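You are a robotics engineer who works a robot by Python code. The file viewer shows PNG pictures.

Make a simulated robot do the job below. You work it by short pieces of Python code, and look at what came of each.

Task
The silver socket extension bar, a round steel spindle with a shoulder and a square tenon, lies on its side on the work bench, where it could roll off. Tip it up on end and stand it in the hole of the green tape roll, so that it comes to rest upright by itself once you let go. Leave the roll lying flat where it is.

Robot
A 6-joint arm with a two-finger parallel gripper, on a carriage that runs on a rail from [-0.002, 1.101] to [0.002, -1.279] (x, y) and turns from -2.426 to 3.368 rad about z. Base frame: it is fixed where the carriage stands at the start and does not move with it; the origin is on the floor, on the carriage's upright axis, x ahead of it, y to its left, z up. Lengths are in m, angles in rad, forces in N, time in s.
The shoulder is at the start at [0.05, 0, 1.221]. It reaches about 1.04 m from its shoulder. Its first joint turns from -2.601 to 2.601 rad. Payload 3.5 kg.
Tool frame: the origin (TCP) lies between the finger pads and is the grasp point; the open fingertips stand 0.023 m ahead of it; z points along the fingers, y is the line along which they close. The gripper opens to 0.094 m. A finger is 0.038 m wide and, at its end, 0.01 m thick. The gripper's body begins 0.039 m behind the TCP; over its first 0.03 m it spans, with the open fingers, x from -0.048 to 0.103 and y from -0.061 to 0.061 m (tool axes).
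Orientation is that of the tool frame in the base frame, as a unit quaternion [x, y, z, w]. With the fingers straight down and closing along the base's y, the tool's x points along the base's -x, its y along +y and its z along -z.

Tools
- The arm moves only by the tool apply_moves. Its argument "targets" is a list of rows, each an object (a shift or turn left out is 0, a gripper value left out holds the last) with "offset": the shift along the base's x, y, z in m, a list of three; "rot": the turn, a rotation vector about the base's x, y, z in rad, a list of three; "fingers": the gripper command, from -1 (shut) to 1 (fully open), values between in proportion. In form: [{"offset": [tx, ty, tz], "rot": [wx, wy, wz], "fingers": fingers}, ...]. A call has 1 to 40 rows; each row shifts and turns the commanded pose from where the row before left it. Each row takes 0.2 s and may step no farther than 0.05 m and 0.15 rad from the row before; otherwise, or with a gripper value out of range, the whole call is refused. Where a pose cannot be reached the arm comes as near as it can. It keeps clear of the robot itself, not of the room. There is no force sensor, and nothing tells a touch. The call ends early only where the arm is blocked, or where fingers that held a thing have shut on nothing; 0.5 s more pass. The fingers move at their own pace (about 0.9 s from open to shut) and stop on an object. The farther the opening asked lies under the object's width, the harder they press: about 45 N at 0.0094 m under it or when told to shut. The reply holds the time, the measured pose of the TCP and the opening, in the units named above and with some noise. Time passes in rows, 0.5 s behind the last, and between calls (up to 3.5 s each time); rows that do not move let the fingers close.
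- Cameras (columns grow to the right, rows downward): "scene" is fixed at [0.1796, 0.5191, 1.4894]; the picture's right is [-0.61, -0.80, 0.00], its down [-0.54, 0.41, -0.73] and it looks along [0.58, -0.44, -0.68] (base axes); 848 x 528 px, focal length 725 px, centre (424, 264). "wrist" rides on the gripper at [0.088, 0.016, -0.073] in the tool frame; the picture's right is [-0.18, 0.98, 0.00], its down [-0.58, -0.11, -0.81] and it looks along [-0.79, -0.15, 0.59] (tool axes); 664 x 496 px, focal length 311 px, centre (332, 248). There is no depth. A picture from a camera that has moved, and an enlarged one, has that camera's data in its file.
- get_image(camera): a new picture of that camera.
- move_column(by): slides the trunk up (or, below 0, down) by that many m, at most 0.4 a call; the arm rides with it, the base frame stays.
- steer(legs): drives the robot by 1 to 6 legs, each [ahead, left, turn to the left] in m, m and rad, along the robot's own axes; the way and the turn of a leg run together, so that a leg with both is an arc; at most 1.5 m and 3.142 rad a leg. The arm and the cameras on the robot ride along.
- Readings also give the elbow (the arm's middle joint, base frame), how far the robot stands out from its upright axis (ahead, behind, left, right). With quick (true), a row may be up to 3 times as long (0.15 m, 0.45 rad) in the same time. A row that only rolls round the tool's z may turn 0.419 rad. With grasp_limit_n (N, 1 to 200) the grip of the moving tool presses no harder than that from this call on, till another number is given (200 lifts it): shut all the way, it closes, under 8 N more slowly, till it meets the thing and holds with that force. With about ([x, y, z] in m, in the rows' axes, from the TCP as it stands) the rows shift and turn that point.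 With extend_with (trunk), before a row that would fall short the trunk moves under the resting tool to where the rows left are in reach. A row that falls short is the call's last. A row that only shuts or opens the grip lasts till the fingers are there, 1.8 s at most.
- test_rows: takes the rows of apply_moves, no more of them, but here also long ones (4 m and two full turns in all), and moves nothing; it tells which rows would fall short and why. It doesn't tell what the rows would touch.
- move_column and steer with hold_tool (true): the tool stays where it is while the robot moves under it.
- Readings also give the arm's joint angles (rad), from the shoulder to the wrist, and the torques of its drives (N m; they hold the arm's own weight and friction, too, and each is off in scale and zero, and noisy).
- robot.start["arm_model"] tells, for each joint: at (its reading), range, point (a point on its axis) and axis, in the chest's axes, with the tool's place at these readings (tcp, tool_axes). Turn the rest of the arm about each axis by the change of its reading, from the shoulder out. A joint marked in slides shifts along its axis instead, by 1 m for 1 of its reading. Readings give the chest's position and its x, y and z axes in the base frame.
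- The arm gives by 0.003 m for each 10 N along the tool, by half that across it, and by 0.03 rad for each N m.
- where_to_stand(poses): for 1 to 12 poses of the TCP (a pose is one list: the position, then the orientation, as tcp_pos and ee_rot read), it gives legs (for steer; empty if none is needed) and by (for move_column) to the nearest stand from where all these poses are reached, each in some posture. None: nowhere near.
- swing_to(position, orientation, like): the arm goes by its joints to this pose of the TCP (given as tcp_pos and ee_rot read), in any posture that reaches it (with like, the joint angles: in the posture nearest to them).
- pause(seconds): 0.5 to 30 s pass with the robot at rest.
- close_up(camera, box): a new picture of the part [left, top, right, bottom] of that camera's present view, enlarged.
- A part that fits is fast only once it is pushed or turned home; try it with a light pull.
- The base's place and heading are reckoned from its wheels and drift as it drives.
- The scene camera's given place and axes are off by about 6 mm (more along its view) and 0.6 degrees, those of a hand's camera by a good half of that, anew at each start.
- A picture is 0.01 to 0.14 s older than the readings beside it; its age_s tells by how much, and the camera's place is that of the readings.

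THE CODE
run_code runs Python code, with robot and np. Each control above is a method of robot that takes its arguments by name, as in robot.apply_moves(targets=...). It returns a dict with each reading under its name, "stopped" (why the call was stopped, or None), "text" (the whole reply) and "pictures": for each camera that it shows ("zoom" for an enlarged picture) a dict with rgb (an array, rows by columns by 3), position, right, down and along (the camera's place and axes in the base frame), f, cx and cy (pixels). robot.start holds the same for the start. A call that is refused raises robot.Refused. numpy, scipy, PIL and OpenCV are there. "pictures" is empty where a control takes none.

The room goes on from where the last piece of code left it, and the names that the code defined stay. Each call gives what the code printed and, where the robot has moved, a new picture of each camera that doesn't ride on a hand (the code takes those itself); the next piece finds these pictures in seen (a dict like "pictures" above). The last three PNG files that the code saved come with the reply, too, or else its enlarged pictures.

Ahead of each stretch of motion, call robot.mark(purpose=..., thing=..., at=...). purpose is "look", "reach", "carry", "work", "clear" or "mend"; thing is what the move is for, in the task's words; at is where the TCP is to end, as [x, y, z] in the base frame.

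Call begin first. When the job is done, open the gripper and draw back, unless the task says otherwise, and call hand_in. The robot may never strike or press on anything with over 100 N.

Request:
begin()

```text
The code runs in /workdir/runs/start0.
clock: 0.0
tcp_pos: [0.5842, -0.082, 1.048]
ee_rot: [0.0, 1.0, 0.0, 0.0]
width: 0.0942
joint angles: [0.152, 0.0, 0.07, 0.07, 0.0, -1.571, -0.152]
joint torques: [-0.03, -0.08, 0.28, 0.23, 0.01, -0.02, -0.01]
elbow: [0.484, -0.0677, 1.2212]
trunk travel left (down, up): [-0.746, 0.224]
robot x, y, heading: [-0.0002, 0.0035, 0.002]
stands out: [0.632, 0.287, 1.311, 1.489]
chest position: [0.0003, -0.0002, 1.2206]
chest axes: [[1.0, 0.0, 0.0], [0.0, 1.0, 0.0], [0.0, 0.0, 1.0]]
at 0 s; pictures: scene
```

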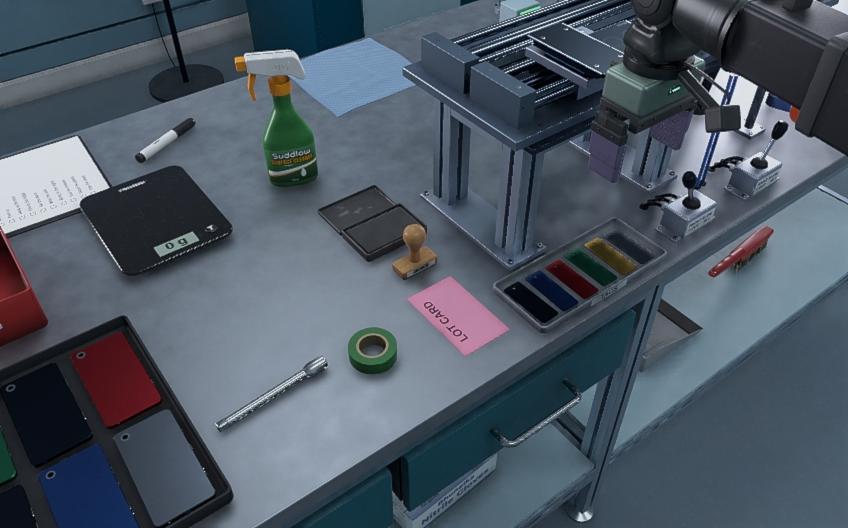

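```python
print(robot.start.keys())
print(robot.start['arm_model'])
print(robot.start['text'])
from PIL import Image
r=robot.close_up(camera='scene',box=[200,310,420,447])
z=r['pictures']['zoom']; print({k:v for k,v in z.items() if k!='rgb'}, z['rgb'].shape)
Image.fromarray(z['rgb']).save('z1.png')
r=robot.get_image(camera='wrist')
w=r['pictures']['wrist']; print({k:v for k,v in w.items() if k!='rgb'})
Image.fromarray(w['rgb']).save('w0.png')
```

```text
dict_keys(['stopped', 'text', 'clock', 'tcp_pos', 'ee_rot', 'width', 'joint angles', 'joint torques', 'elbow', 'trunk travel left (down, up)', 'robot x, y, heading', 'stands out', 'chest position', 'chest axes', 'pictures', 'arm_model'])
{'at': [0.15272, 0.0, 0.07016, 0.07016, 0.0, -1.5708, -0.15254], 'range': [[-2.56563, 2.56563], [0.0, 0.0], [0.0, 0.24435], [0.0, 0.24435], [-2.86234, 2.86234], [-2.00713, 2.00713], [-3.00197, 3.00197]], 'point': [[0.05, 0.0, -0.11], [0.05, 0.0, 0.0], [0.3961, -0.0533, 0.0], [0.4852, -0.067, 0.0], [0.4852, -0.067, 0.0], [0.584, -0.0822, 0.0], [0.584, -0.0822, -0.065]], 'axis': [[0.0, 0.0, -1.0], [0.0, 0.0, 0.0], [0.9884, -0.1521, 0.0], [0.9884, -0.1521, 0.0], [0.9884, -0.1521, 0.0], [-0.1521, -0.9884, 0.0001], [-0.0001, 0.0, -1.0]], 'slides': [False, False, True, True, False, False, False], 'tcp': [0.584, -0.0822, -0.172], 'tool_axes': [[-1.0, 0.0001, 0.0001], [0.0001, 1.0, 0.0], [-0.0001, 0.0, -1.0]]}
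clock: 0.0
tcp_pos: [0.5842, -0.082, 1.048]
ee_rot: [0.0, 1.0, 0.0, 0.0]
width: 0.0942
joint angles: [0.152, 0.0, 0.07, 0.07, 0.0, -1.571, -0.152]
joint torques: [-0.03, -0.08, 0.28, 0.23, 0.01, -0.02, -0.01]
elbow: [0.484, -0.0677, 1.2212]
trunk travel left (down, up): [-0.746, 0.224]
robot x, y, heading: [-0.0002, 0.0035, 0.002]
stands out: [0.632, 0.287, 1.311, 1.489]
chest position: [0.0003, -0.0002, 1.2206]
chest axes: [[1.0, 0.0, 0.0], [0.0, 1.0, 0.0], [0.0, 0.0, 1.0]]
{'position': array([0.1796, 0.5191, 1.4894]), 'right': array([-0.6054, -0.7959,  0.    ]), 'down': array([-0.5444,  0.4141, -0.7295]), 'along': array([ 0.5806, -0.4417, -0.684 ]), 'f': 2795.4, 'cx': 863.4, 'cy': -177.3, 'age_s': 0.022} (528, 848, 3)
{'position': array([ 0.496 , -0.0662,  1.1213]), 'right': array([0.186 , 0.9826, 0.0012]), 'down': array([ 0.5821, -0.1112,  0.8055]), 'along': array([ 0.7915, -0.149 , -0.5927]), 'f': 311.2, 'cx': 332.0, 'cy': 248.0, 'age_s': 0.026}
at 0 s; pictures: z1.png, w0.png
```

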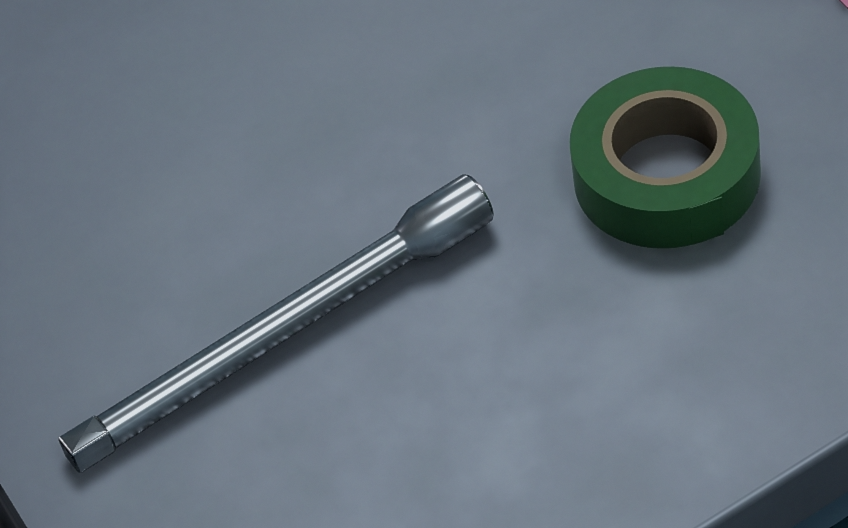

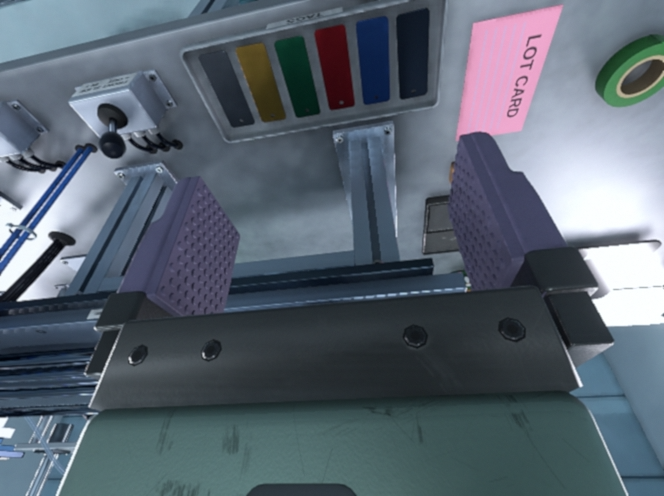

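```python
import cv2
def ray(p,u,v):
    d=p['along']+p['right']*(u-p['cx'])/p['f']+p['down']*(v-p['cy'])/p['f']
    return np.array(p['position']),d/np.linalg.norm(d)
def onz(p,u,v,z):
    o,d=ray(p,u,v); return o+d*(z-o[2])/d[2]
def proj(p,X):
    d=np.array(X)-p['position']; return np.array([p['cx']+p['f']*(d@p['right'])/(d@p['along']),p['cy']+p['f']*(d@p['down'])/(d@p['along'])])
def tri(rs):
    A=np.zeros((3,3));b=np.zeros(3)
    for o,d in rs:
        M=np.eye(3)-np.outer(d,d);A+=M;b+=M@o
    X=np.linalg.solve(A,b)
    return X,[np.linalg.norm(np.cross(X-o,d)) for o,d in rs]
S=robot.get_image(camera='scene')['pictures']['scene']; W0=w
zs=robot.close_up(camera='scene',box=[335,255,535,380])['pictures']['zoom']
zw=robot.close_up(camera='wrist',box=[440,0,664,167])['pictures']['zoom']
Image.fromarray(zs['rgb']).save('a.png');Image.fromarray(zw['rgb']).save('b.png')
```

```text
at 0 s; pictures: a.png, b.png
```

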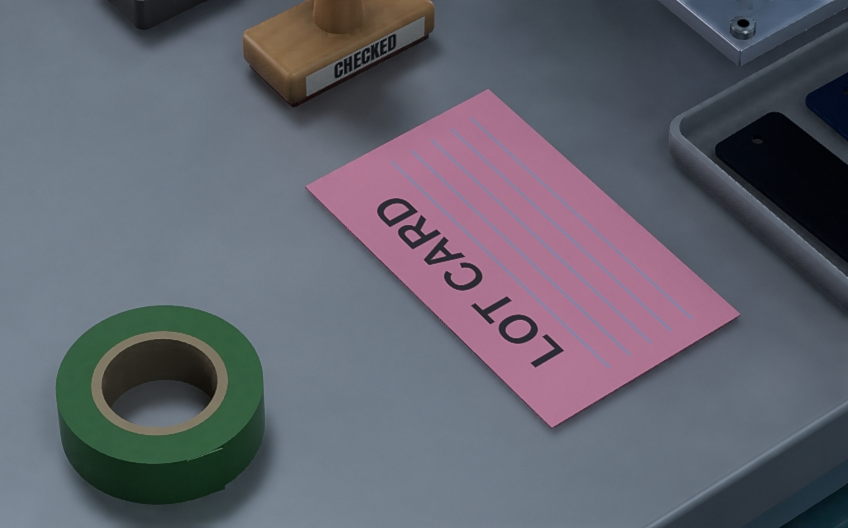

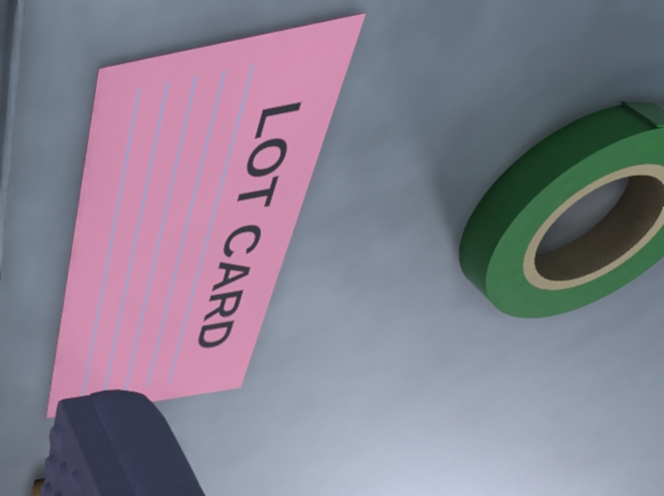

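```python
pairs=[((552,428),(366,13)),((741,316),(99,68)),((306,187),(242,387)),((489,89),(47,417))]
for a,b in pairs:
    print(tri([ray(zs,*a),ray(zw,*b)]))
for zt in (0.85,0.86,0.87):
    print(zt)
    print('bar',onz(z,70,452,zt+.007),onz(z,481,197,zt+.011))
    print('roll',onz(z,665,137,zt+.019),onz(z,570,141,zt+.019),onz(z,760,135,zt+.019))
```

```text
(array([0.62377228, 0.12012305, 0.77643076]), [np.float64(0.005710508355042719), np.float64(0.005710508355042613)])
(array([0.62422712, 0.04344909, 0.77428748]), [np.float64(0.005904134103118997), np.float64(0.005904134103119041)])
(array([0.74908064, 0.1191409 , 0.77925493]), [np.float64(0.006749095221919727), np.float64(0.006749095221919687)])
(array([0.74944446, 0.0428315 , 0.77843983]), [np.float64(0.006785771768586482), np.float64(0.006785771768586276)])
0.85
bar [0.64920505 0.42770753 0.857     ] [0.6543269  0.29611407 0.861     ]
roll [0.63505341 0.24482534 0.869     ] [0.65044388 0.26755433 0.869     ] [0.61900525 0.22247697 0.869     ]
0.86
bar [0.64177929 0.4291527  0.867     ] [0.64677237 0.29966254 0.871     ]
roll [0.62771212 0.24924627 0.879     ] [0.64285452 0.2716089  0.879     ] [0.61192264 0.22725813 0.879     ]
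0.87
bar [0.63435354 0.43059787 0.877     ] [0.63921783 0.30321101 0.881     ]
roll [0.62037083 0.2536672  0.889     ] [0.63526516 0.27566347 0.889     ] [0.60484003 0.23203929 0.889     ]
at 0 s; pictures: none, as the robot has not moved
```

```python
for zt in (0.77,0.777,0.785):
    print(zt)
    a,b=onz(z,70,452,zt+.007),onz(z,481,197,zt+.011)
    print('bar',a,b,np.linalg.norm(a-b))
    print('roll',onz(z,665,137,zt+.019),np.linalg.norm(onz(z,570,141,zt+.019)-onz(z,760,135,zt+.019)),np.linalg.norm(onz(z,612,141,zt+.019)-onz(z,718,135,zt+.019)))
    print('edge',onz(S,250,527,zt),onz(S,640,290,zt))
    print('tray',onz(S,232,497,zt+.015),onz(S,125,317,zt+.015))
    print('stamp',onz(S,415,270,zt))
z2=robot.close_up(camera='scene',box=[280,310,420,397])['pictures']['zoom']
z3=robot.close_up(camera='scene',box=[200,350,340,437])['pictures']['zoom']
z4=robot.close_up(camera='scene',box=[548,0,848,200])['pictures']['zoom']
Image.fromarray(z2['rgb']).save('a.png');Image.fromarray(z3['rgb']).save('b.png');Image.fromarray(z4['rgb']).save('c.png')
```

```text
0.77
bar [0.70861113 0.41614618 0.777     ] [0.71476317 0.2677263  0.781     ] 0.1486011780892711
roll [0.6937837  0.20945787 0.789     ] 0.06204450795925192 0.03462106399146612
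edge [0.58038506 0.44279554 0.77      ] [ 0.56535159 -0.15342769  0.77      ]
tray [0.61371799 0.44394442 0.785     ] [0.93471487 0.43948338 0.785     ]
stamp [0.78804485 0.07247066 0.77      ]
0.777
bar [0.7034131 0.4171578 0.784    ] [0.70947499 0.27021023 0.788     ] 0.14712693889870565
roll [0.6886448  0.21255253 0.796     ] 0.06142441721722618 0.03427505107321907
edge [0.57648529 0.44353801 0.777     ] [ 0.5615981  -0.14688377  0.777     ]
tray [0.60940393 0.44469128 0.792     ] [0.92721089 0.44027457 0.792     ]
stamp [0.78212448 0.07681651 0.777     ]
0.785
bar [0.69747249 0.41831393 0.792     ] [0.70343137 0.273049   0.796     ] 0.14544211470554827
roll [0.68277177 0.21608927 0.804     ] 0.06071574208348271 0.03387960773807946
edge [0.57202841 0.44438654 0.785     ] [ 0.5573084  -0.13940501  0.785     ]
tray [0.60447357 0.44554484 0.8       ] [0.91863491 0.44117879 0.8       ]
stamp [0.77535835 0.0817832  0.785     ]
at 0 s; pictures: a.png, b.png, c.png
```

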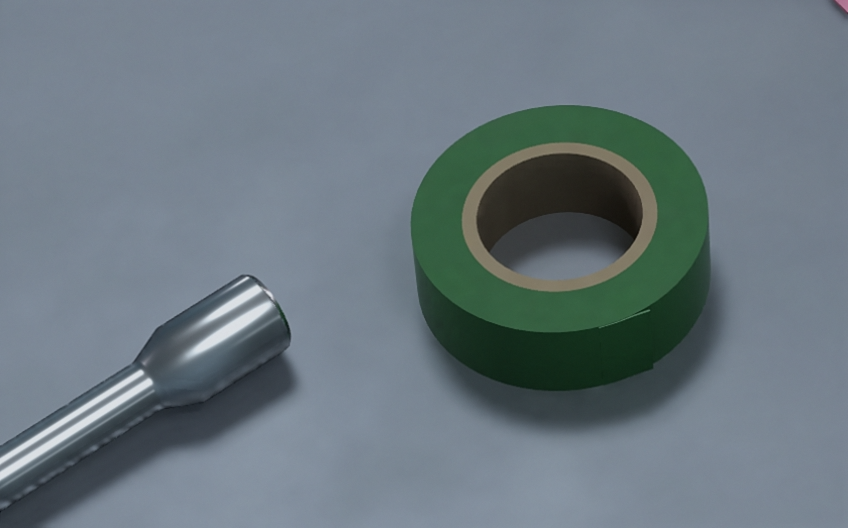

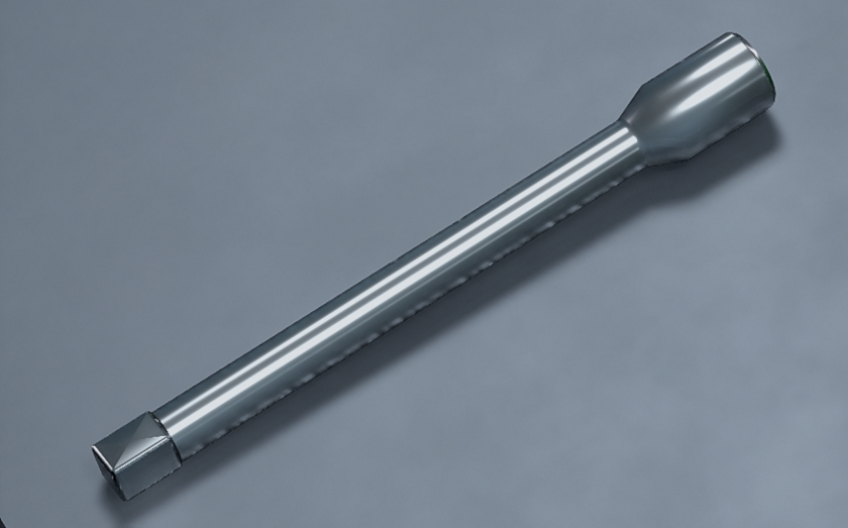

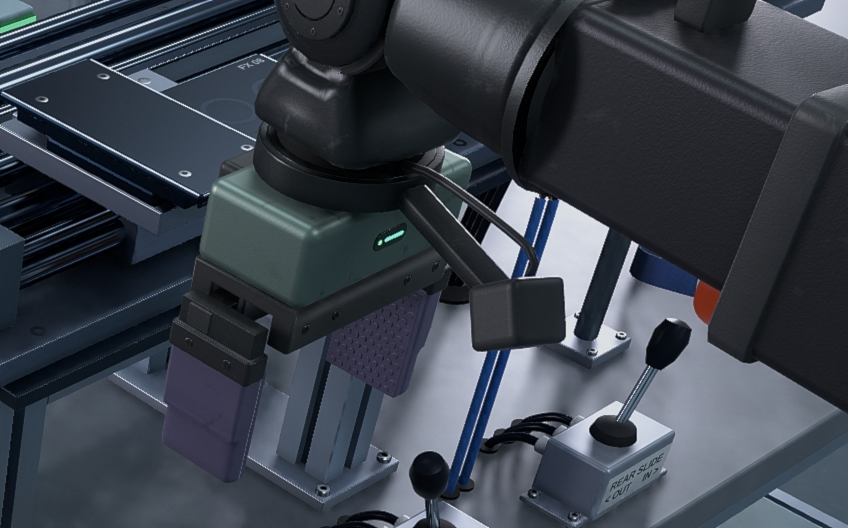

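```python
from scipy.spatial.transform import Rotation as R, Slerp
zt=0.777
print('leg base',onz(S,513,268,zt),onz(S,420,195,zt),onz(S,547,247,zt))
for h in (0.95,0.97,1.0): print(h,'plate corner',onz(S,513,146,h),onz(S,403,69,h))
print('tags tray',onz(S,542,331,zt+.01),onz(S,494,286,zt+.01),onz(S,666,254,zt+.01))
R0=R.from_quat([0,1,0,0])
def Rxz(x,zz):
    x=np.array(x,float);zz=np.array(zz,float);zz/=np.linalg.norm(zz);x-=zz*(x@zz);x/=np.linalg.norm(x)
    return R.from_matrix(np.c_[x,np.cross(zz,x),zz])
Rg=Rxz([-0.04,1,0],[0,0,-1])
psi=np.radians(50);Rf=Rxz([0,0,1],[np.cos(psi),np.sin(psi),0])
P=[np.array([0.5842,-0.082,1.048]),np.array([0.705,0.372,0.92]),np.array([0.705,0.372,0.802]),np.array([0.705,0.372,0.90]),np.array([0.678,0.2,0.93]),np.array([0.678,0.2,0.88])]
Rs=[R0,Rg,Rg,Rg,Rf,Rf]
rows=[{'offset':list(P[i+1]-P[i]),'rot':list((Rs[i+1]*Rs[i].inv()).as_rotvec())} for i in range(5)]
print(robot.test_rows(targets=rows)['text'])
print(robot.where_to_stand(poses=[list(p)+list(r.as_quat()) for p,r in zip(P[1:],Rs[1:])])['text'])
```

```text
leg base [ 0.70074274 -0.03700829  0.777     ] [ 0.9164909  -0.03346194  0.777     ] [ 0.70377007 -0.10728349  0.777     ]
0.95 plate corner [ 0.74720972 -0.0598182   0.95      ] [ 1.00272647 -0.06686611  0.95      ]
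0.97 plate corner [ 0.72616375 -0.03835294  0.97      ] [ 0.9722064  -0.04513952  0.97      ]
1.0 plate corner [ 0.6945948  -0.00615504  1.        ] [ 0.92642628 -0.01254963  1.        ]
tags tray [0.58326438 0.02091218 0.787     ] [0.68258968 0.01581761 0.787     ] [ 0.58201504 -0.22397111  0.787     ]
would fall short: row 1, 2, 3, 4, 5 (row 1: the arm can't take that pose from this posture; short by 0.481 m and 1.518 rad; no clear posture reaches the last pose from here; with extend_with the robot looks for a place from which the rows are in reach)
legs: None
by: None
at 0 s; pictures: scene
```

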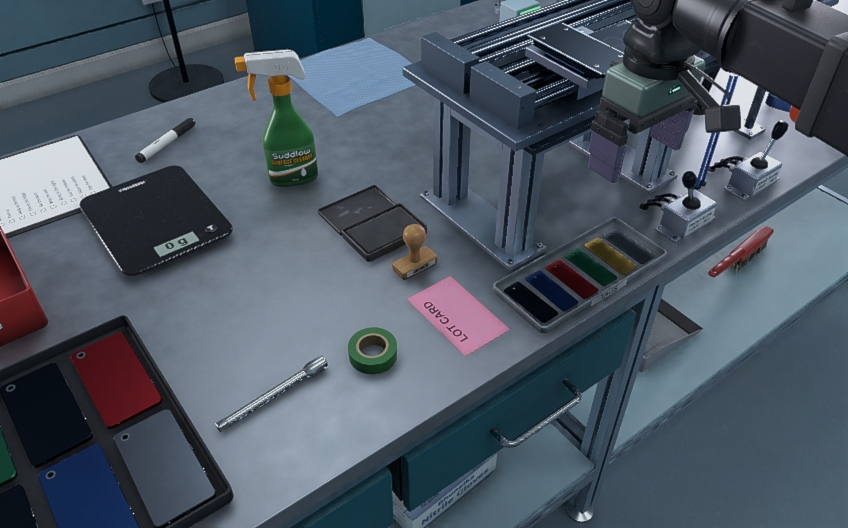

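```python
def T(rows,**k):
    r=robot.test_rows(targets=rows,**k); return r['text']
for dz in (-0.01,-0.02,-0.03,-0.04,-0.05,-0.07,-0.1,-0.15,0.03,0.05,0.1):
    print(dz,T([{'offset':[0,0,dz]}]))
print(T([{'offset':[0.12,0.45,0],'rot':[0,0,-1.53]}]))
for p,r in zip(P[1:],Rs[1:]):
    print(p,robot.where_to_stand(poses=[list(p)+list(r.as_quat())])['text'])
import inspect
print([m for m in dir(robot) if not m.startswith('_')])
```

```text
-0.01 would fall short: row 1 (row 1: the arm can't take that pose from this posture; short by 0.01 m and 0.0 rad; no clear posture reaches the last pose from here; with extend_with the robot looks for a place from which the rows are in reach)
-0.02 would fall short: row 1 (row 1: the arm can't take that pose from this posture; short by 0.02 m and 0.0 rad; no clear posture reaches the last pose from here; with extend_with the robot looks for a place from which the rows are in reach)
-0.03 would fall short: row 1 (row 1: the arm can't take that pose from this posture; short by 0.029 m and 0.0 rad; no clear posture reaches the last pose from here; with extend_with the robot looks for a place from which the rows are in reach)
-0.04 would fall short: row 1 (row 1: the arm can't take that pose from this posture; short by 0.039 m and 0.0 rad; no clear posture reaches the last pose from here; with extend_with the robot looks for a place from which the rows are in reach)
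-0.05 would fall short: row 1 (row 1: the arm can't take that pose from this posture; short by 0.049 m and 0.0 rad; the last pose is in reach with the trunk moved by -0.05 m; with extend_with the robot looks for a place from which the rows are in reach)
-0.07 would fall short: row 1 (row 1: the arm can't take that pose from this posture; short by 0.069 m and 0.0 rad; no clear posture reaches the last pose from here; with extend_with the robot looks for a place from which the rows are in reach)
-0.1 would fall short: row 1 (row 1: the arm can't take that pose from this posture; short by 0.099 m and 0.0 rad; the last pose is in reach with the trunk moved by -0.1 m; with extend_with the robot looks for a place from which the rows are in reach)
-0.15 would fall short: row 1 (row 1: the arm can't take that pose from this posture; short by 0.149 m and 0.0 rad; the last pose is in reach with the trunk moved by -0.15 m; with extend_with the robot looks for a place from which the rows are in reach)
0.03 would fall short: row 1 (row 1: the arm can't take that pose from this posture; short by 0.031 m and 0.0 rad; no clear posture reaches the last pose from here; with extend_with the robot looks for a place from which the rows are in reach)
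0.05 would fall short: row 1 (row 1: the arm can't take that pose from this posture; short by 0.051 m and 0.0 rad; the last pose is in reach with the trunk moved by 0.05 m; with extend_with the robot looks for a place from which the rows are in reach)
0.1 would fall short: row 1 (row 1: the arm can't take that pose from this posture; short by 0.101 m and 0.0 rad; the last pose is in reach with the trunk moved by 0.1 m; with extend_with the robot looks for a place from which the rows are in reach)
every row is in reach
[0.705 0.372 0.92 ] legs: None
by: None
[0.705 0.372 0.802] legs: None
by: None
[0.705 0.372 0.9  ] legs: None
by: None
[0.678 0.2   0.93 ] legs: None
by: None
[0.678 0.2   0.88 ] legs: None
by: None
['Refused', 'start']
at 0 s; pictures: scene
```

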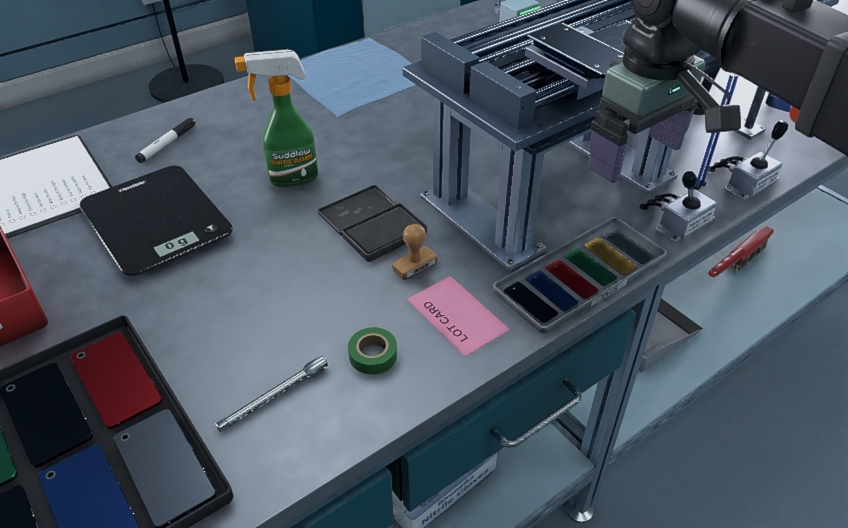

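```python
for a,b in pairs: print(onz(zw,*b,zt)-onz(zs,*a,zt))
print(onz(zw,605,228,zt+.019), onz(z,665,137,zt+.019))
# finger tip corners predicted in the scene zoom
tcp=np.array([0.5842,-0.082,1.048])
for sx in (-1,1):
    for yy in (0.057,-0.047):
        print(sx,yy,proj(z4,tcp+[sx*0.019,yy,-0.023]))
def ease(n):
    t=np.linspace(0,1,n+1); return t*t*(3-2*t)
def mkrows(Ps,Rs_,fs=None):
    rows=[]
    for i in range(1,len(Ps)):
        r={'offset':[float(x) for x in Ps[i]-Ps[i-1]],'rot':[float(x) for x in (Rs_[i]*Rs_[i-1].inv()).as_rotvec()]}
        if fs is not None: r['fingers']=float(fs[i])
        rows.append(r)
    return rows
```

```text
[0.01269404 0.00139269 0.        ]
[ 1.35304455e-02 -1.10896374e-03 -1.11022302e-16]
[1.70369228e-02 2.69498644e-03 1.11022302e-16]
[1.71446399e-02 2.71424239e-04 1.11022302e-16]
[0.70295207 0.21610121 0.796     ] [0.6886448  0.21255253 0.796     ]
-1 0.057 [217.4705913  460.77143161]
-1 -0.047 [381.81811749 374.25691024]
1 0.057 [149.25676186 417.97858608]
1 -0.047 [313.02484791 336.02308646]
at 0 s; pictures: none, as the robot has not moved
```

```python
p0=np.array([0.5842,-0.082,1.048]);p1=np.array([0.720,0.374,1.048]);pc=np.array([0.60,0.17,1.048])
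s=ease(17)
Ps=[(1-u)**2*p0+2*u*(1-u)*pc+u*u*p1 for u in s]
sl=Slerp([0,1],R.concatenate([R0,Rg]))
rows=mkrows(Ps,[sl(u) for u in s],[1-0.9*u for u in s])
print(max(np.linalg.norm(r['offset']) for r in rows),max(np.linalg.norm(r['rot']) for r in rows))
t=T(rows);print(t)
log=[]
def snap(r,name=None):
    w=robot.get_image(camera='wrist')['pictures']['wrist']; s_=robot.get_image(camera='scene')['pictures']['scene']
    log.append(dict(r=r,w=w,s=s_))
    Image.fromarray(w['rgb']).save(name or f'w{len(log)}.png'); return w,s_
if t.startswith('every'):
    robot.mark(purpose='reach',thing='silver socket extension bar',at=[0.720,0.374,0.802])
    r=robot.apply_moves(targets=rows);print(r['text'])
    w1,s1=snap(r)
```

```text
0.04193318945306101 0.13491635212249253
every row is in reach
clock: 2.9
tcp_pos: [0.6704, 0.2753, 1.0492]
ee_rot: [0.551, 0.834, 0.001, 0.001]
width: 0.0613
joint angles: [-0.417, 0.0, 0.14, 0.14, -0.002, -1.571, 1.585]
joint torques: [0.31, -0.04, 0.22, 0.07, 0.12, 0.09, -0.03]
elbow: [0.5813, 0.2349, 1.22]
out of reach, approached as far as the arm can: row 12 (row 12: the arm can't take that pose from this posture; short by 0.012 m and 0.035 rad)
joints allow a turn about the tool's z of: [1.396, -4.538]
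trunk travel left (down, up): [-0.746, 0.224]
robot x, y, heading: [-0.0002, 0.0035, 0.002]
stands out: [0.725, 0.287, 1.311, 1.489]
chest position: [0.0002, -0.0004, 1.2206]
chest axes: [[1.0, 0.0, 0.0001], [0.0, 1.0, 0.0002], [-0.0001, -0.0002, 1.0]]
at 3 s; pictures: scene, w1.png
```

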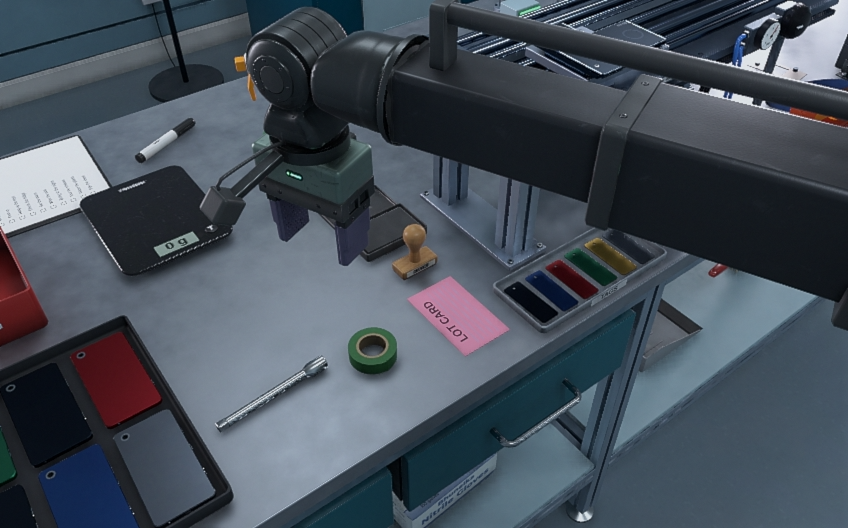

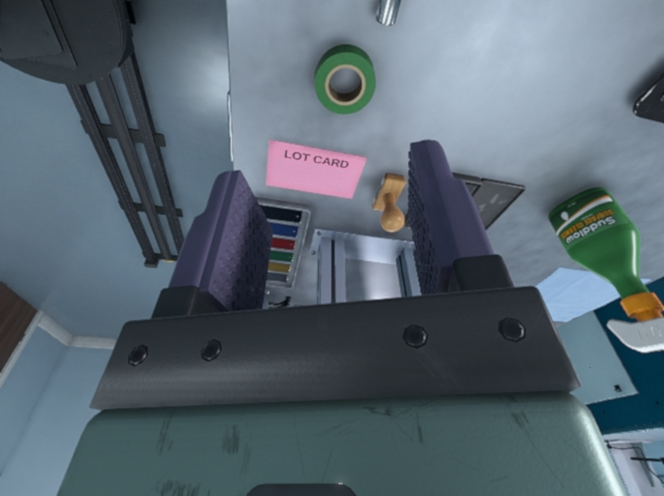

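```python
print(Ps[11],Ps[12],sl(s[11]).as_quat(),sl(s[12]).as_quat())
rad=[np.hypot(p[0]-.05,p[1]) for p in Ps];print(np.round(np.diff(rad),4))
az=[np.arctan2(p[1],p[0]-.05) for p in Ps];print(np.round(np.diff(az),4)); print(np.round(np.diff(az)+np.diff(s)*1.53,4))
print({k:v for k,v in r.items() if k not in('pictures','text')})
zw1=robot.close_up(camera='wrist',box=[200,0,480,209])['pictures']['zoom']
zs1=robot.close_up(camera='scene',box=[250,180,390,267])['pictures']['zoom']
Image.fromarray(zw1['rgb']).save('a.png');Image.fromarray(zs1['rgb']).save('b.png')
print({k:v for k,v in zw1.items() if k!='rgb'})
```

```text
[0.6599242  0.25348488 1.048     ] [0.67446423 0.28678962 1.048     ] [0.51985062 0.85425718 0.         0.        ] [0.56935532 0.82209155 0.         0.        ]
[-0.0004 -0.0008 -0.0002  0.0018  0.0049  0.0091  0.0137  0.0182  0.0222
  0.0251  0.0266  0.0267  0.0252  0.0221  0.0175  0.0114  0.0041]
[0.0093 0.0263 0.041  0.0529 0.0615 0.0663 0.0673 0.0648 0.0596 0.0525
 0.0446 0.0366 0.029  0.0219 0.0154 0.0092 0.0031]
[0.0245 0.0696 0.1086 0.141  0.1664 0.1844 0.1947 0.1978 0.1944 0.1855
 0.172  0.1547 0.1339 0.11   0.0829 0.0525 0.0184]
{'stopped': None, 'clock': 2.9, 'tcp_pos': [0.6704, 0.2753, 1.0492], 'ee_rot': [0.551, 0.834, 0.001, 0.001], 'width': 0.0613, 'joint angles': [-0.417, 0.0, 0.14, 0.14, -0.002, -1.571, 1.585], 'joint torques': [0.31, -0.04, 0.22, 0.07, 0.12, 0.09, -0.03], 'elbow': [0.5813, 0.2349, 1.22], 'out of reach, approached as far as the arm can': "row 12 (row 12: the arm can't take that pose from this posture; short by 0.012 m and 0.035 rad)", "joints allow a turn about the tool's z of": [1.396, -4.538], 'trunk travel left (down, up)': [-0.746, 0.224], 'robot x, y, heading': [-0.0002, 0.0035, 0.002], 'stands out': [0.725, 0.287, 1.311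, 1.489], 'chest position': [0.0002, -0.0004, 1.2206], 'chest axes': [[1.0, 0.0, 0.0001], [0.0, 1.0, 0.0002], [-0.0001, -0.0002, 1.0]]}
{'position': array([0.6505, 0.3611, 1.1221]), 'right': array([0.9763, 0.2161, 0.001 ]), 'down': array([ 0.1266, -0.5755,  0.808 ]), 'along': array([ 0.1751, -0.7887, -0.5892]), 'f': 737.9, 'cx': 313.0, 'cy': 588.1, 'age_s': 0.049}
at 3 s; pictures: a.png, b.png
```

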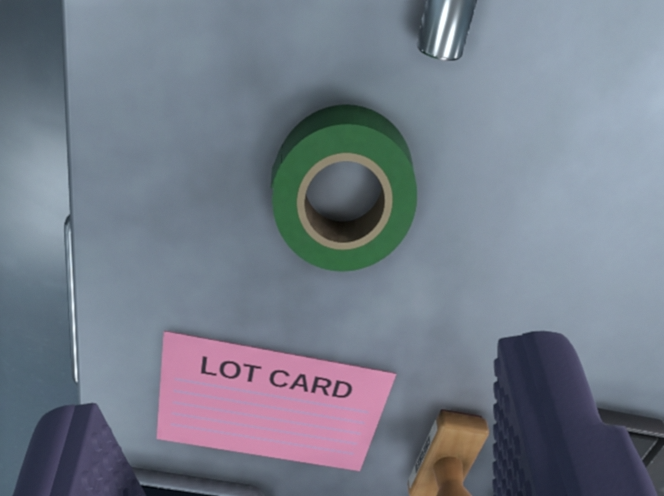

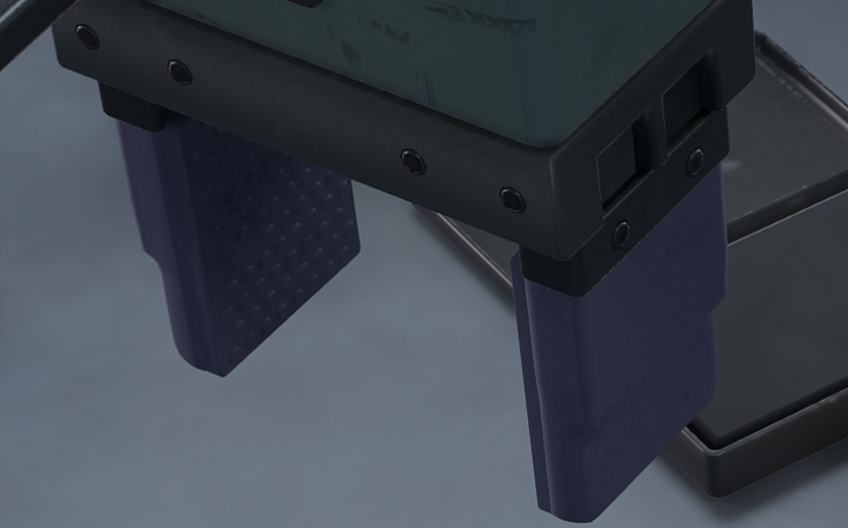

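```python
c1=[(164,331),(157,439),(397,374),(361,472)]
for (a,b),c in zip(pairs,c1):
    print(tri([ray(zw,*b),ray(zw1,*c)]), tri([ray(zs,*a),ray(zw1,*c)]))
for zz in (0.772,0.777,0.782):
    print(zz,onz(zw1,344.5,201,zz+.019),onz(zw1,440,55,zz+.009))
```

```text
(array([0.62545093, 0.11725028, 0.78628746]), [np.float64(0.000500798454026272), np.float64(0.0005007984540263375)]) (array([0.62311812, 0.11214436, 0.77098766]), [np.float64(0.0047532894627702), np.float64(0.004753289462770076)])
(array([0.62531638, 0.04135731, 0.78705291]), [np.float64(0.000152978297376802), np.float64(0.00015297829737671818)]) (array([0.62259925, 0.03598526, 0.77286635]), [np.float64(0.006117519087985119), np.float64(0.006117519087985104)])
(array([0.75220394, 0.1176536 , 0.78632282]), [np.float64(2.8237650316494724e-05), np.float64(2.8237650316493175e-05)]) (array([0.75709791, 0.10669976, 0.76294263]), [np.float64(0.005044579022540951), np.float64(0.005044579022540937)])
(array([0.75222984, 0.04148841, 0.7869466 ]), [np.float64(0.0006220611551817144), np.float64(0.0006220611551817047)]) (array([0.75466825, 0.03175815, 0.7684868 ]), [np.float64(0.006545844918769067), np.float64(0.006545844918768924)])
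0.772 [0.69964477 0.20501082 0.791     ] [0.72369752 0.26345203 0.781     ]
0.777 [0.69890262 0.20736795 0.796     ] [0.72262456 0.2648834  0.786     ]
0.782 [0.69816048 0.20972508 0.801     ] [0.7215516  0.26631477 0.791     ]
at 3 s; pictures: none, as the robot has not moved
```

```python
def cur(r): return np.array(r['tcp_pos']),R.from_quat(r['ee_rot'])
pa,Ra=cur(r); pb=np.array([0.7165,0.370,1.0485])
s=ease(10); sl=Slerp([0,1],R.concatenate([Ra,Rg]))
rows=mkrows([pa+(pb-pa)*u for u in s],[sl(u) for u in s],[0.3-0.3*u for u in s])
t=T(rows);print(t)
if t.startswith('every'):
    robot.mark(purpose='reach',thing='silver socket extension bar',at=[0.7165,0.370,0.811])
    r=robot.apply_moves(targets=rows);print(r['text'])
    w2,s2=snap(r)
    if np.linalg.norm(np.array(r['tcp_pos'])-pb)<0.006:
        r=robot.move_column(by=-0.175);print(r['text'])
        w3,s3=snap(r)
```

```text
would fall short: row 9 (row 9: the arm can't take that pose from this posture; short by 0.008 m and 0.035 rad; no clear posture reaches the last pose from here; with extend_with the robot looks for a place from which the rows are in reach)
at 3 s; pictures: scene
```

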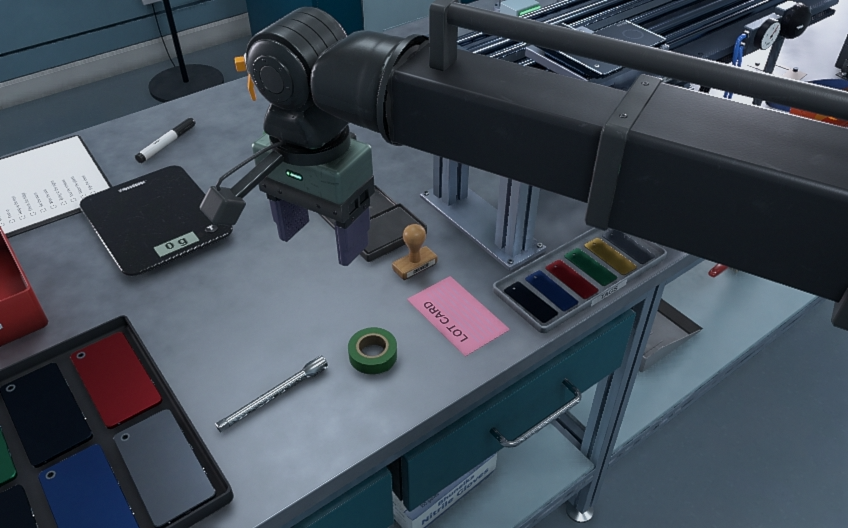

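```python
for dz in (-0.002,-0.0015,-0.001,-0.0007,-0.0005,-0.0003,0,0.0003,0.0005,0.0007,0.001,0.0015,0.002):
    pb=np.array([0.7165,0.370,pa[2]+dz])
    rows=mkrows([pa+(pb-pa)*u for u in s],[sl(u) for u in s],[0.3-0.3*u for u in s])
    print(dz,T(rows)[:120],'|',T([{'offset':[0,0,dz]}])[:40])
```

```text
-0.002 would fall short: row 5 (row 5: the arm can't take that pose from this posture; short by 0.016 m and 0.052 rad; no clear | every row is in reach
-0.0015 would fall short: row 6 (row 6: the arm can't take that pose from this posture; short by 0.008 m and 0.035 rad; no clear | every row is in reach
-0.001 would fall short: row 9 (row 9: the arm can't take that pose from this posture; short by 0.008 m and 0.035 rad; no clear | every row is in reach
-0.0007 would fall short: row 9 (row 9: the arm can't take that pose from this posture; short by 0.008 m and 0.035 rad; no clear | every row is in reach
-0.0005 would fall short: row 10 (row 10: the arm can't take that pose from this posture; short by 0.004 m and 0.017 rad; no cle | every row is in reach
-0.0003 every row is in reach | every row is in reach
0 every row is in reach | every row is in reach
0.0003 every row is in reach | every row is in reach
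0.0005 every row is in reach | every row is in reach
0.0007 every row is in reach | every row is in reach
0.001 every row is in reach | every row is in reach
0.0015 every row is in reach | every row is in reach
0.002 every row is in reach | every row is in reach
at 3 s; pictures: scene
```

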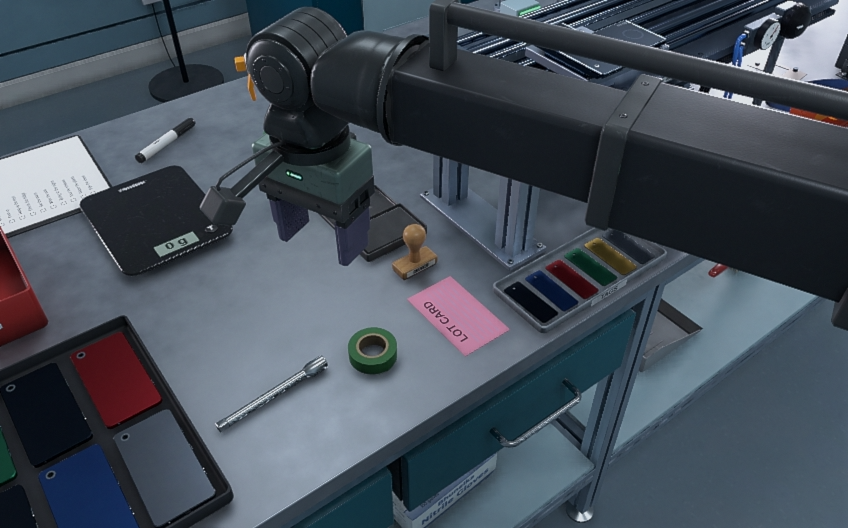

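```python
ok=[]
for dz in np.arange(-0.001,0.005,0.00025):
    pb=np.array([0.7165,0.370,pa[2]+dz])
    rows=mkrows([pa+(pb-pa)*u for u in s],[sl(u) for u in s],[0.3-0.3*u for u in s])
    if T(rows).startswith('every'): ok.append(dz)
print(ok)
dz=(ok[0]+ok[-1])/2
pb=np.array([0.7165,0.370,pa[2]])
rows=mkrows([pa+(pb-pa)*u for u in s],[sl(u) for u in s],[0.3-0.3*u for u in s])
rows[0]['offset'][2]+=float(dz)
t=T(rows);print(t)
if t.startswith('every'):
    robot.mark(purpose='reach',thing='silver socket extension bar',at=[0.7165,0.370,0.811])
    r=robot.apply_moves(targets=rows);print(r['text'])
    w2,s2=snap(r)
    if np.linalg.norm(np.array(r['tcp_pos'])-pb)<0.006:
        r=robot.move_column(by=-0.175);print(r['text'])
        w3,s3=snap(r)
```

```text
[np.float64(-0.00025), np.float64(0.0), np.float64(0.00025), np.float64(0.0005), np.float64(0.00075), np.float64(0.001), np.float64(0.0012500000000000002), np.float64(0.0015), np.float64(0.0017499999999999998), np.float64(0.002), np.float64(0.0022500000000000003), np.float64(0.0025), np.float64(0.00275), np.float64(0.003), np.float64(0.0032500000000000003), np.float64(0.0035000000000000005), np.float64(0.00375), np.float64(0.004), np.float64(0.00425), np.float64(0.0045)]
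every row is in reach
clock: 5.5
tcp_pos: [0.7152, 0.3696, 1.0488]
ee_rot: [0.693, 0.721, 0.002, -0.001]
width: 0.0492
joint angles: [-0.506, 0.0, 0.18, 0.18, 0.005, -1.569, 2.039]
joint torques: [0.18, -0.04, -0.21, -0.17, 0.03, 0.07, -0.04]
elbow: [0.6283, 0.3208, 1.2211]
joints allow a turn about the tool's z of: [0.873, -4.887]
trunk travel left (down, up): [-0.746, 0.224]
robot x, y, heading: [-0.0002, 0.0035, 0.002]
stands out: [0.766, 0.287, 1.311, 1.489]
chest position: [0.0003, -0.0002, 1.2206]
chest axes: [[1.0, 0.0, 0.0], [0.0, 1.0, 0.0], [0.0, 0.0, 1.0]]
clock: 8.0
tcp_pos: [0.7157, 0.37, 0.874]
ee_rot: [0.693, 0.721, 0.002, -0.001]
width: 0.0492
joint angles: [-0.506, 0.0, 0.18, 0.18, 0.005, -1.569, 2.039]
joint torques: [-0.46, -0.06, -0.21, -0.15, 0.05, 0.03, 0.02]
elbow: [0.6299, 0.3161, 1.0446]
trunk travel left (down, up): [-0.571, 0.399]
robot x, y, heading: [-0.0002, 0.0035, 0.002]
stands out: [0.766, 0.287, 1.311, 1.489]
chest position: [-0.0016, 0.0007, 1.0457]
chest axes: [[1.0, 0.0, 0.0], [0.0, 1.0, 0.0], [0.0, 0.0, 1.0]]
at 8 s; pictures: scene, w2.png, w3.png
```

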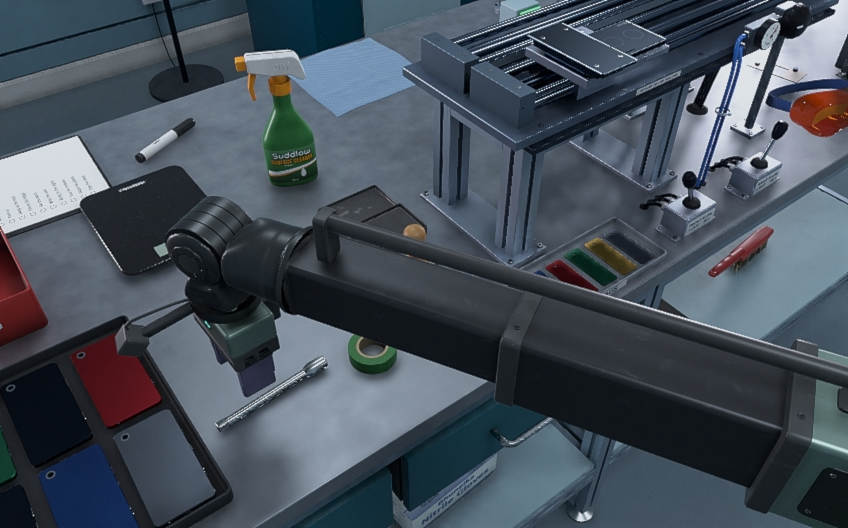

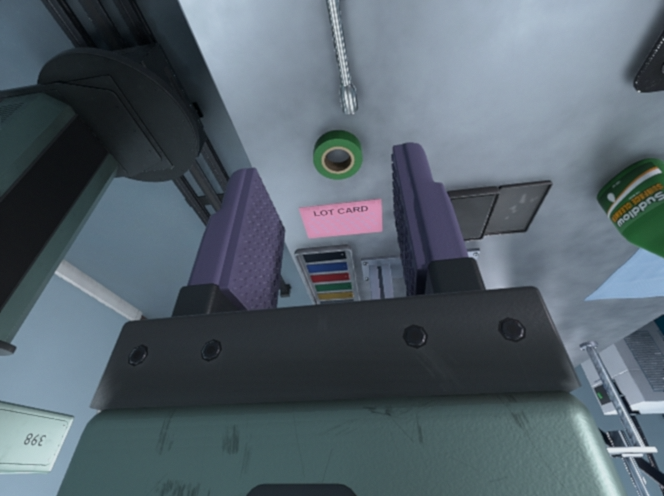

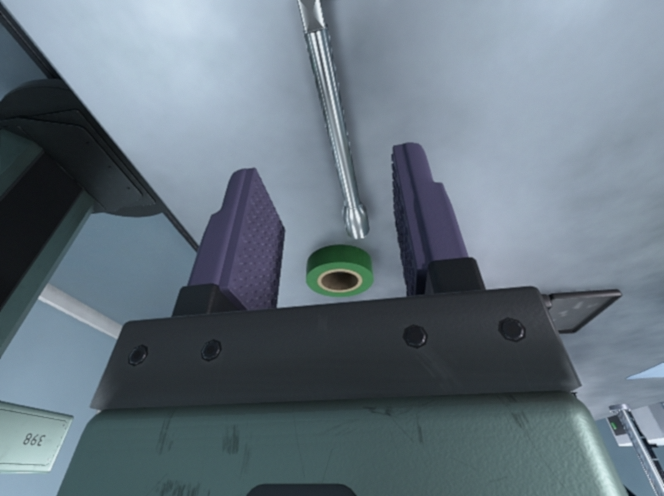

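```python
zw3=robot.close_up(camera='wrist',box=[210,125,450,304])['pictures']['zoom']
zw3b=robot.close_up(camera='wrist',box=[230,0,430,149])['pictures']['zoom']
zs3=robot.close_up(camera='scene',box=[195,345,335,432])['pictures']['zoom']
def sv(p,n,sc=1,g=1.0):
    im=(255*(p['rgb']/255.)**g).astype(np.uint8)
    im=Image.fromarray(im); im=im.resize((im.width*sc,im.height*sc),Image.LANCZOS); im.save(n)
sv(zw3,'a.png',2);sv(zw3b,'b.png');sv(zs3,'c.png',1,0.7)
```

```text
at 8 s; pictures: a.png, b.png, c.png
```

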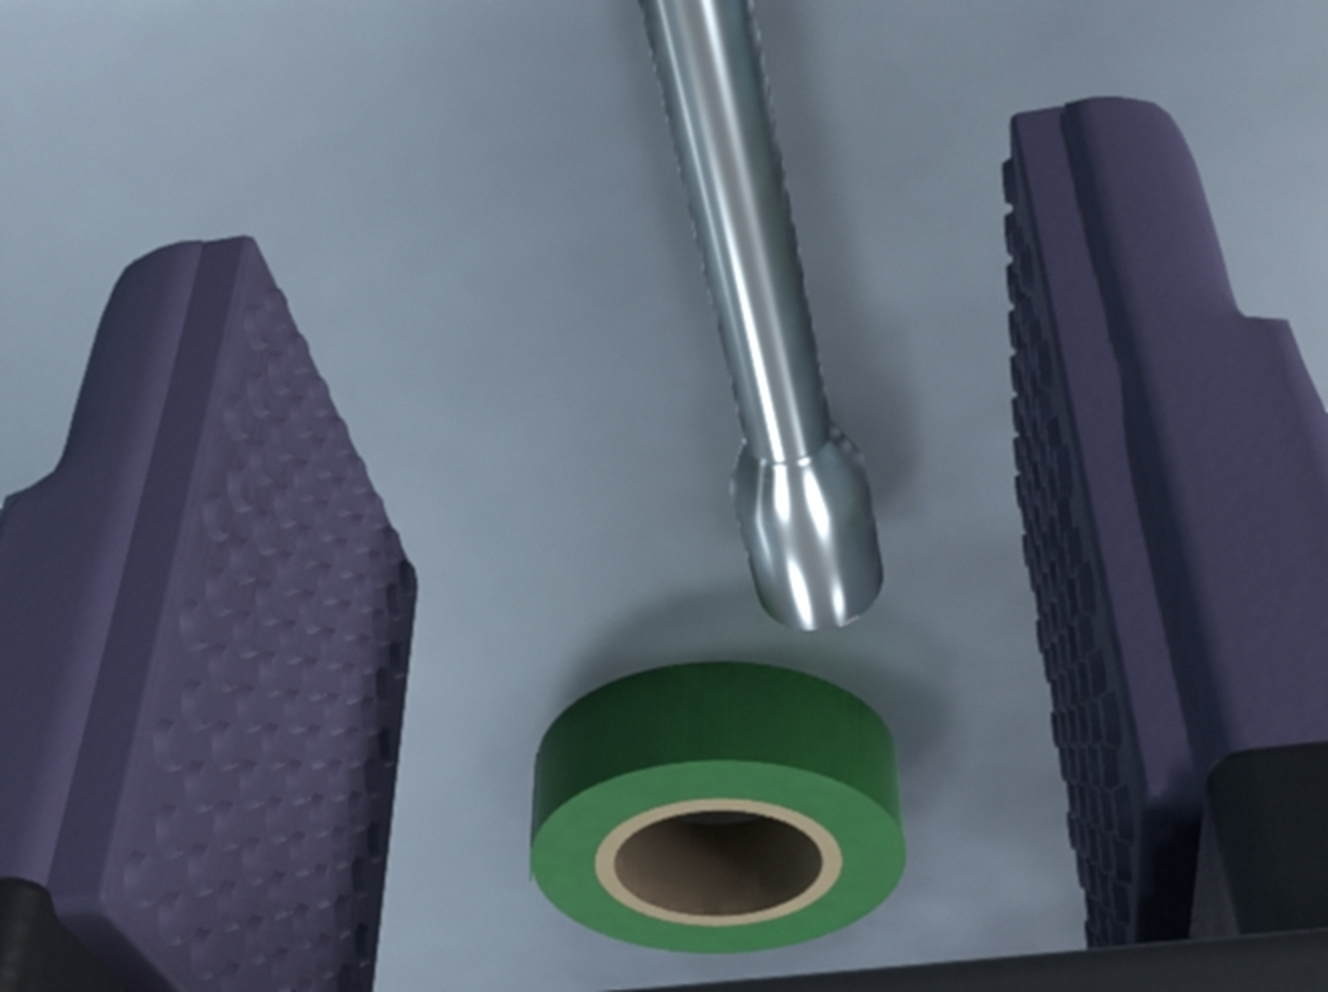

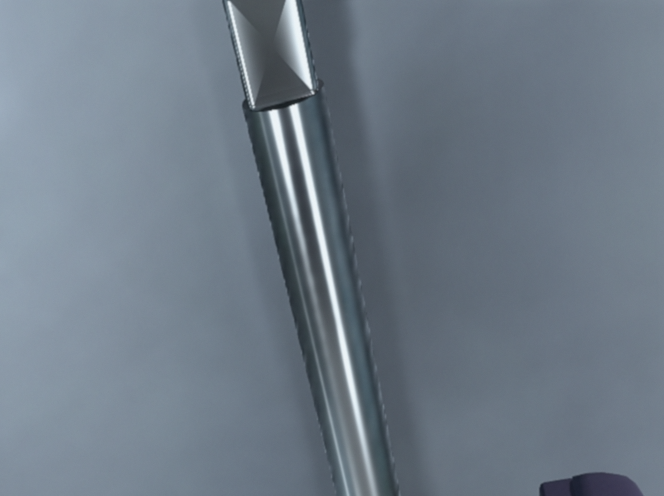

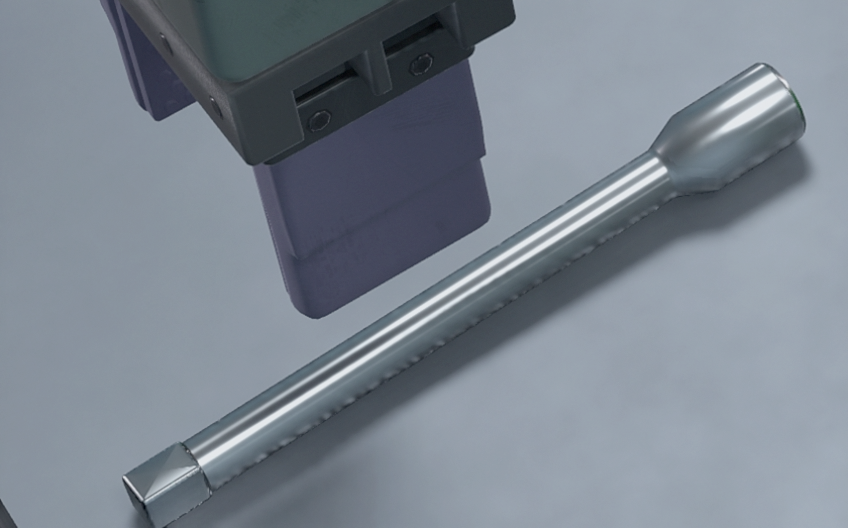

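```python
from scipy.optimize import least_squares
from scipy import ndimage as ndi
def camR(p):
    M=np.c_[p['right'],p['down'],p['along']];U,_,V=np.linalg.svd(M);return U@V
cs=[(robot.start,W0)]+[(l['r'],l['w']) for l in log]
CT=[];CR=[]
for rr,ww in cs:
    p_,R_=cur(rr);CT.append(R_.inv().apply(ww['position']-p_));CR.append(R_.inv()*R.from_matrix(camR(ww)))
    print(np.round(CT[-1],4),np.round(CR[-1].as_rotvec(),4))
ct=np.mean(CT,0);cR=R.concatenate(CR).mean()
def toolpose(wp):
    Rt=R.from_matrix(camR(wp))*cR.inv(); return wp['position']-Rt.apply(ct),Rt
def core_pts(p,c,n=48):
    im=p['rgb'].astype(float); g=(im[...,1]-im[...,0])/(im.sum(2)+1)*3
    g=ndi.gaussian_filter(g,0.6);out=[]
    for a in np.linspace(0,2*np.pi,n,endpoint=False):
        t=np.arange(0,200,0.1);xs=c[0]+t*np.cos(a);ys=c[1]+t*np.sin(a)
        m=(xs>0)&(xs<im.shape[1]-1)&(ys>0)&(ys<im.shape[0]-1);xs,ys=xs[m],ys[m]
        v=ndi.map_coordinates(g,[ys,xs],order=1)
        i=np.argmax(v>0.5)
        if v.max()<=0.5: continue
        while i>0 and v[i]>0.24:i-=1
        out.append((xs[i]+.5,ys[i]+.5))
    return np.array(out)
rolls=[('s',z2,core_pts(z2,(560,216))),('w',zw,core_pts(zw,(600,228))),('w',zw1,core_pts(zw1,(344,201))),('w',w2,core_pts(w2,(338,159.5))),('w',zw3,core_pts(zw3,(359,431)))]
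print([len(x[2]) for x in rolls])
def corr(p,kind,x):
    q=dict(p);M=camR(p); o=0 if kind=='w' else 6
    M2=M@R.from_rotvec(x[o:o+3]).as_matrix();q['position']=p['position']+M@x[o+3:o+6]
    q['right'],q['down'],q['along']=M2.T;return q
print(w2['rgb'].shape)
Image.fromarray(w2['rgb'][190:245,290:395]).resize((1050,550),Image.BICUBIC).save('a.png')
sv(zs1,'b.png',1,0.6)
```

```text
[ 0.0882  0.0158 -0.0733] [-0.6771 -0.8152  1.614 ]
[ 0.0867  0.0156 -0.0729] [-0.6779 -0.8199  1.6097]
[ 0.0867  0.0152 -0.0738] [-0.6747 -0.8184  1.6117]
[ 0.0874  0.0147 -0.0734] [-0.6751 -0.8194  1.6124]
[48, 42, 48, 48, 48]
(496, 664, 3)
at 8 s; pictures: a.png, b.png
```

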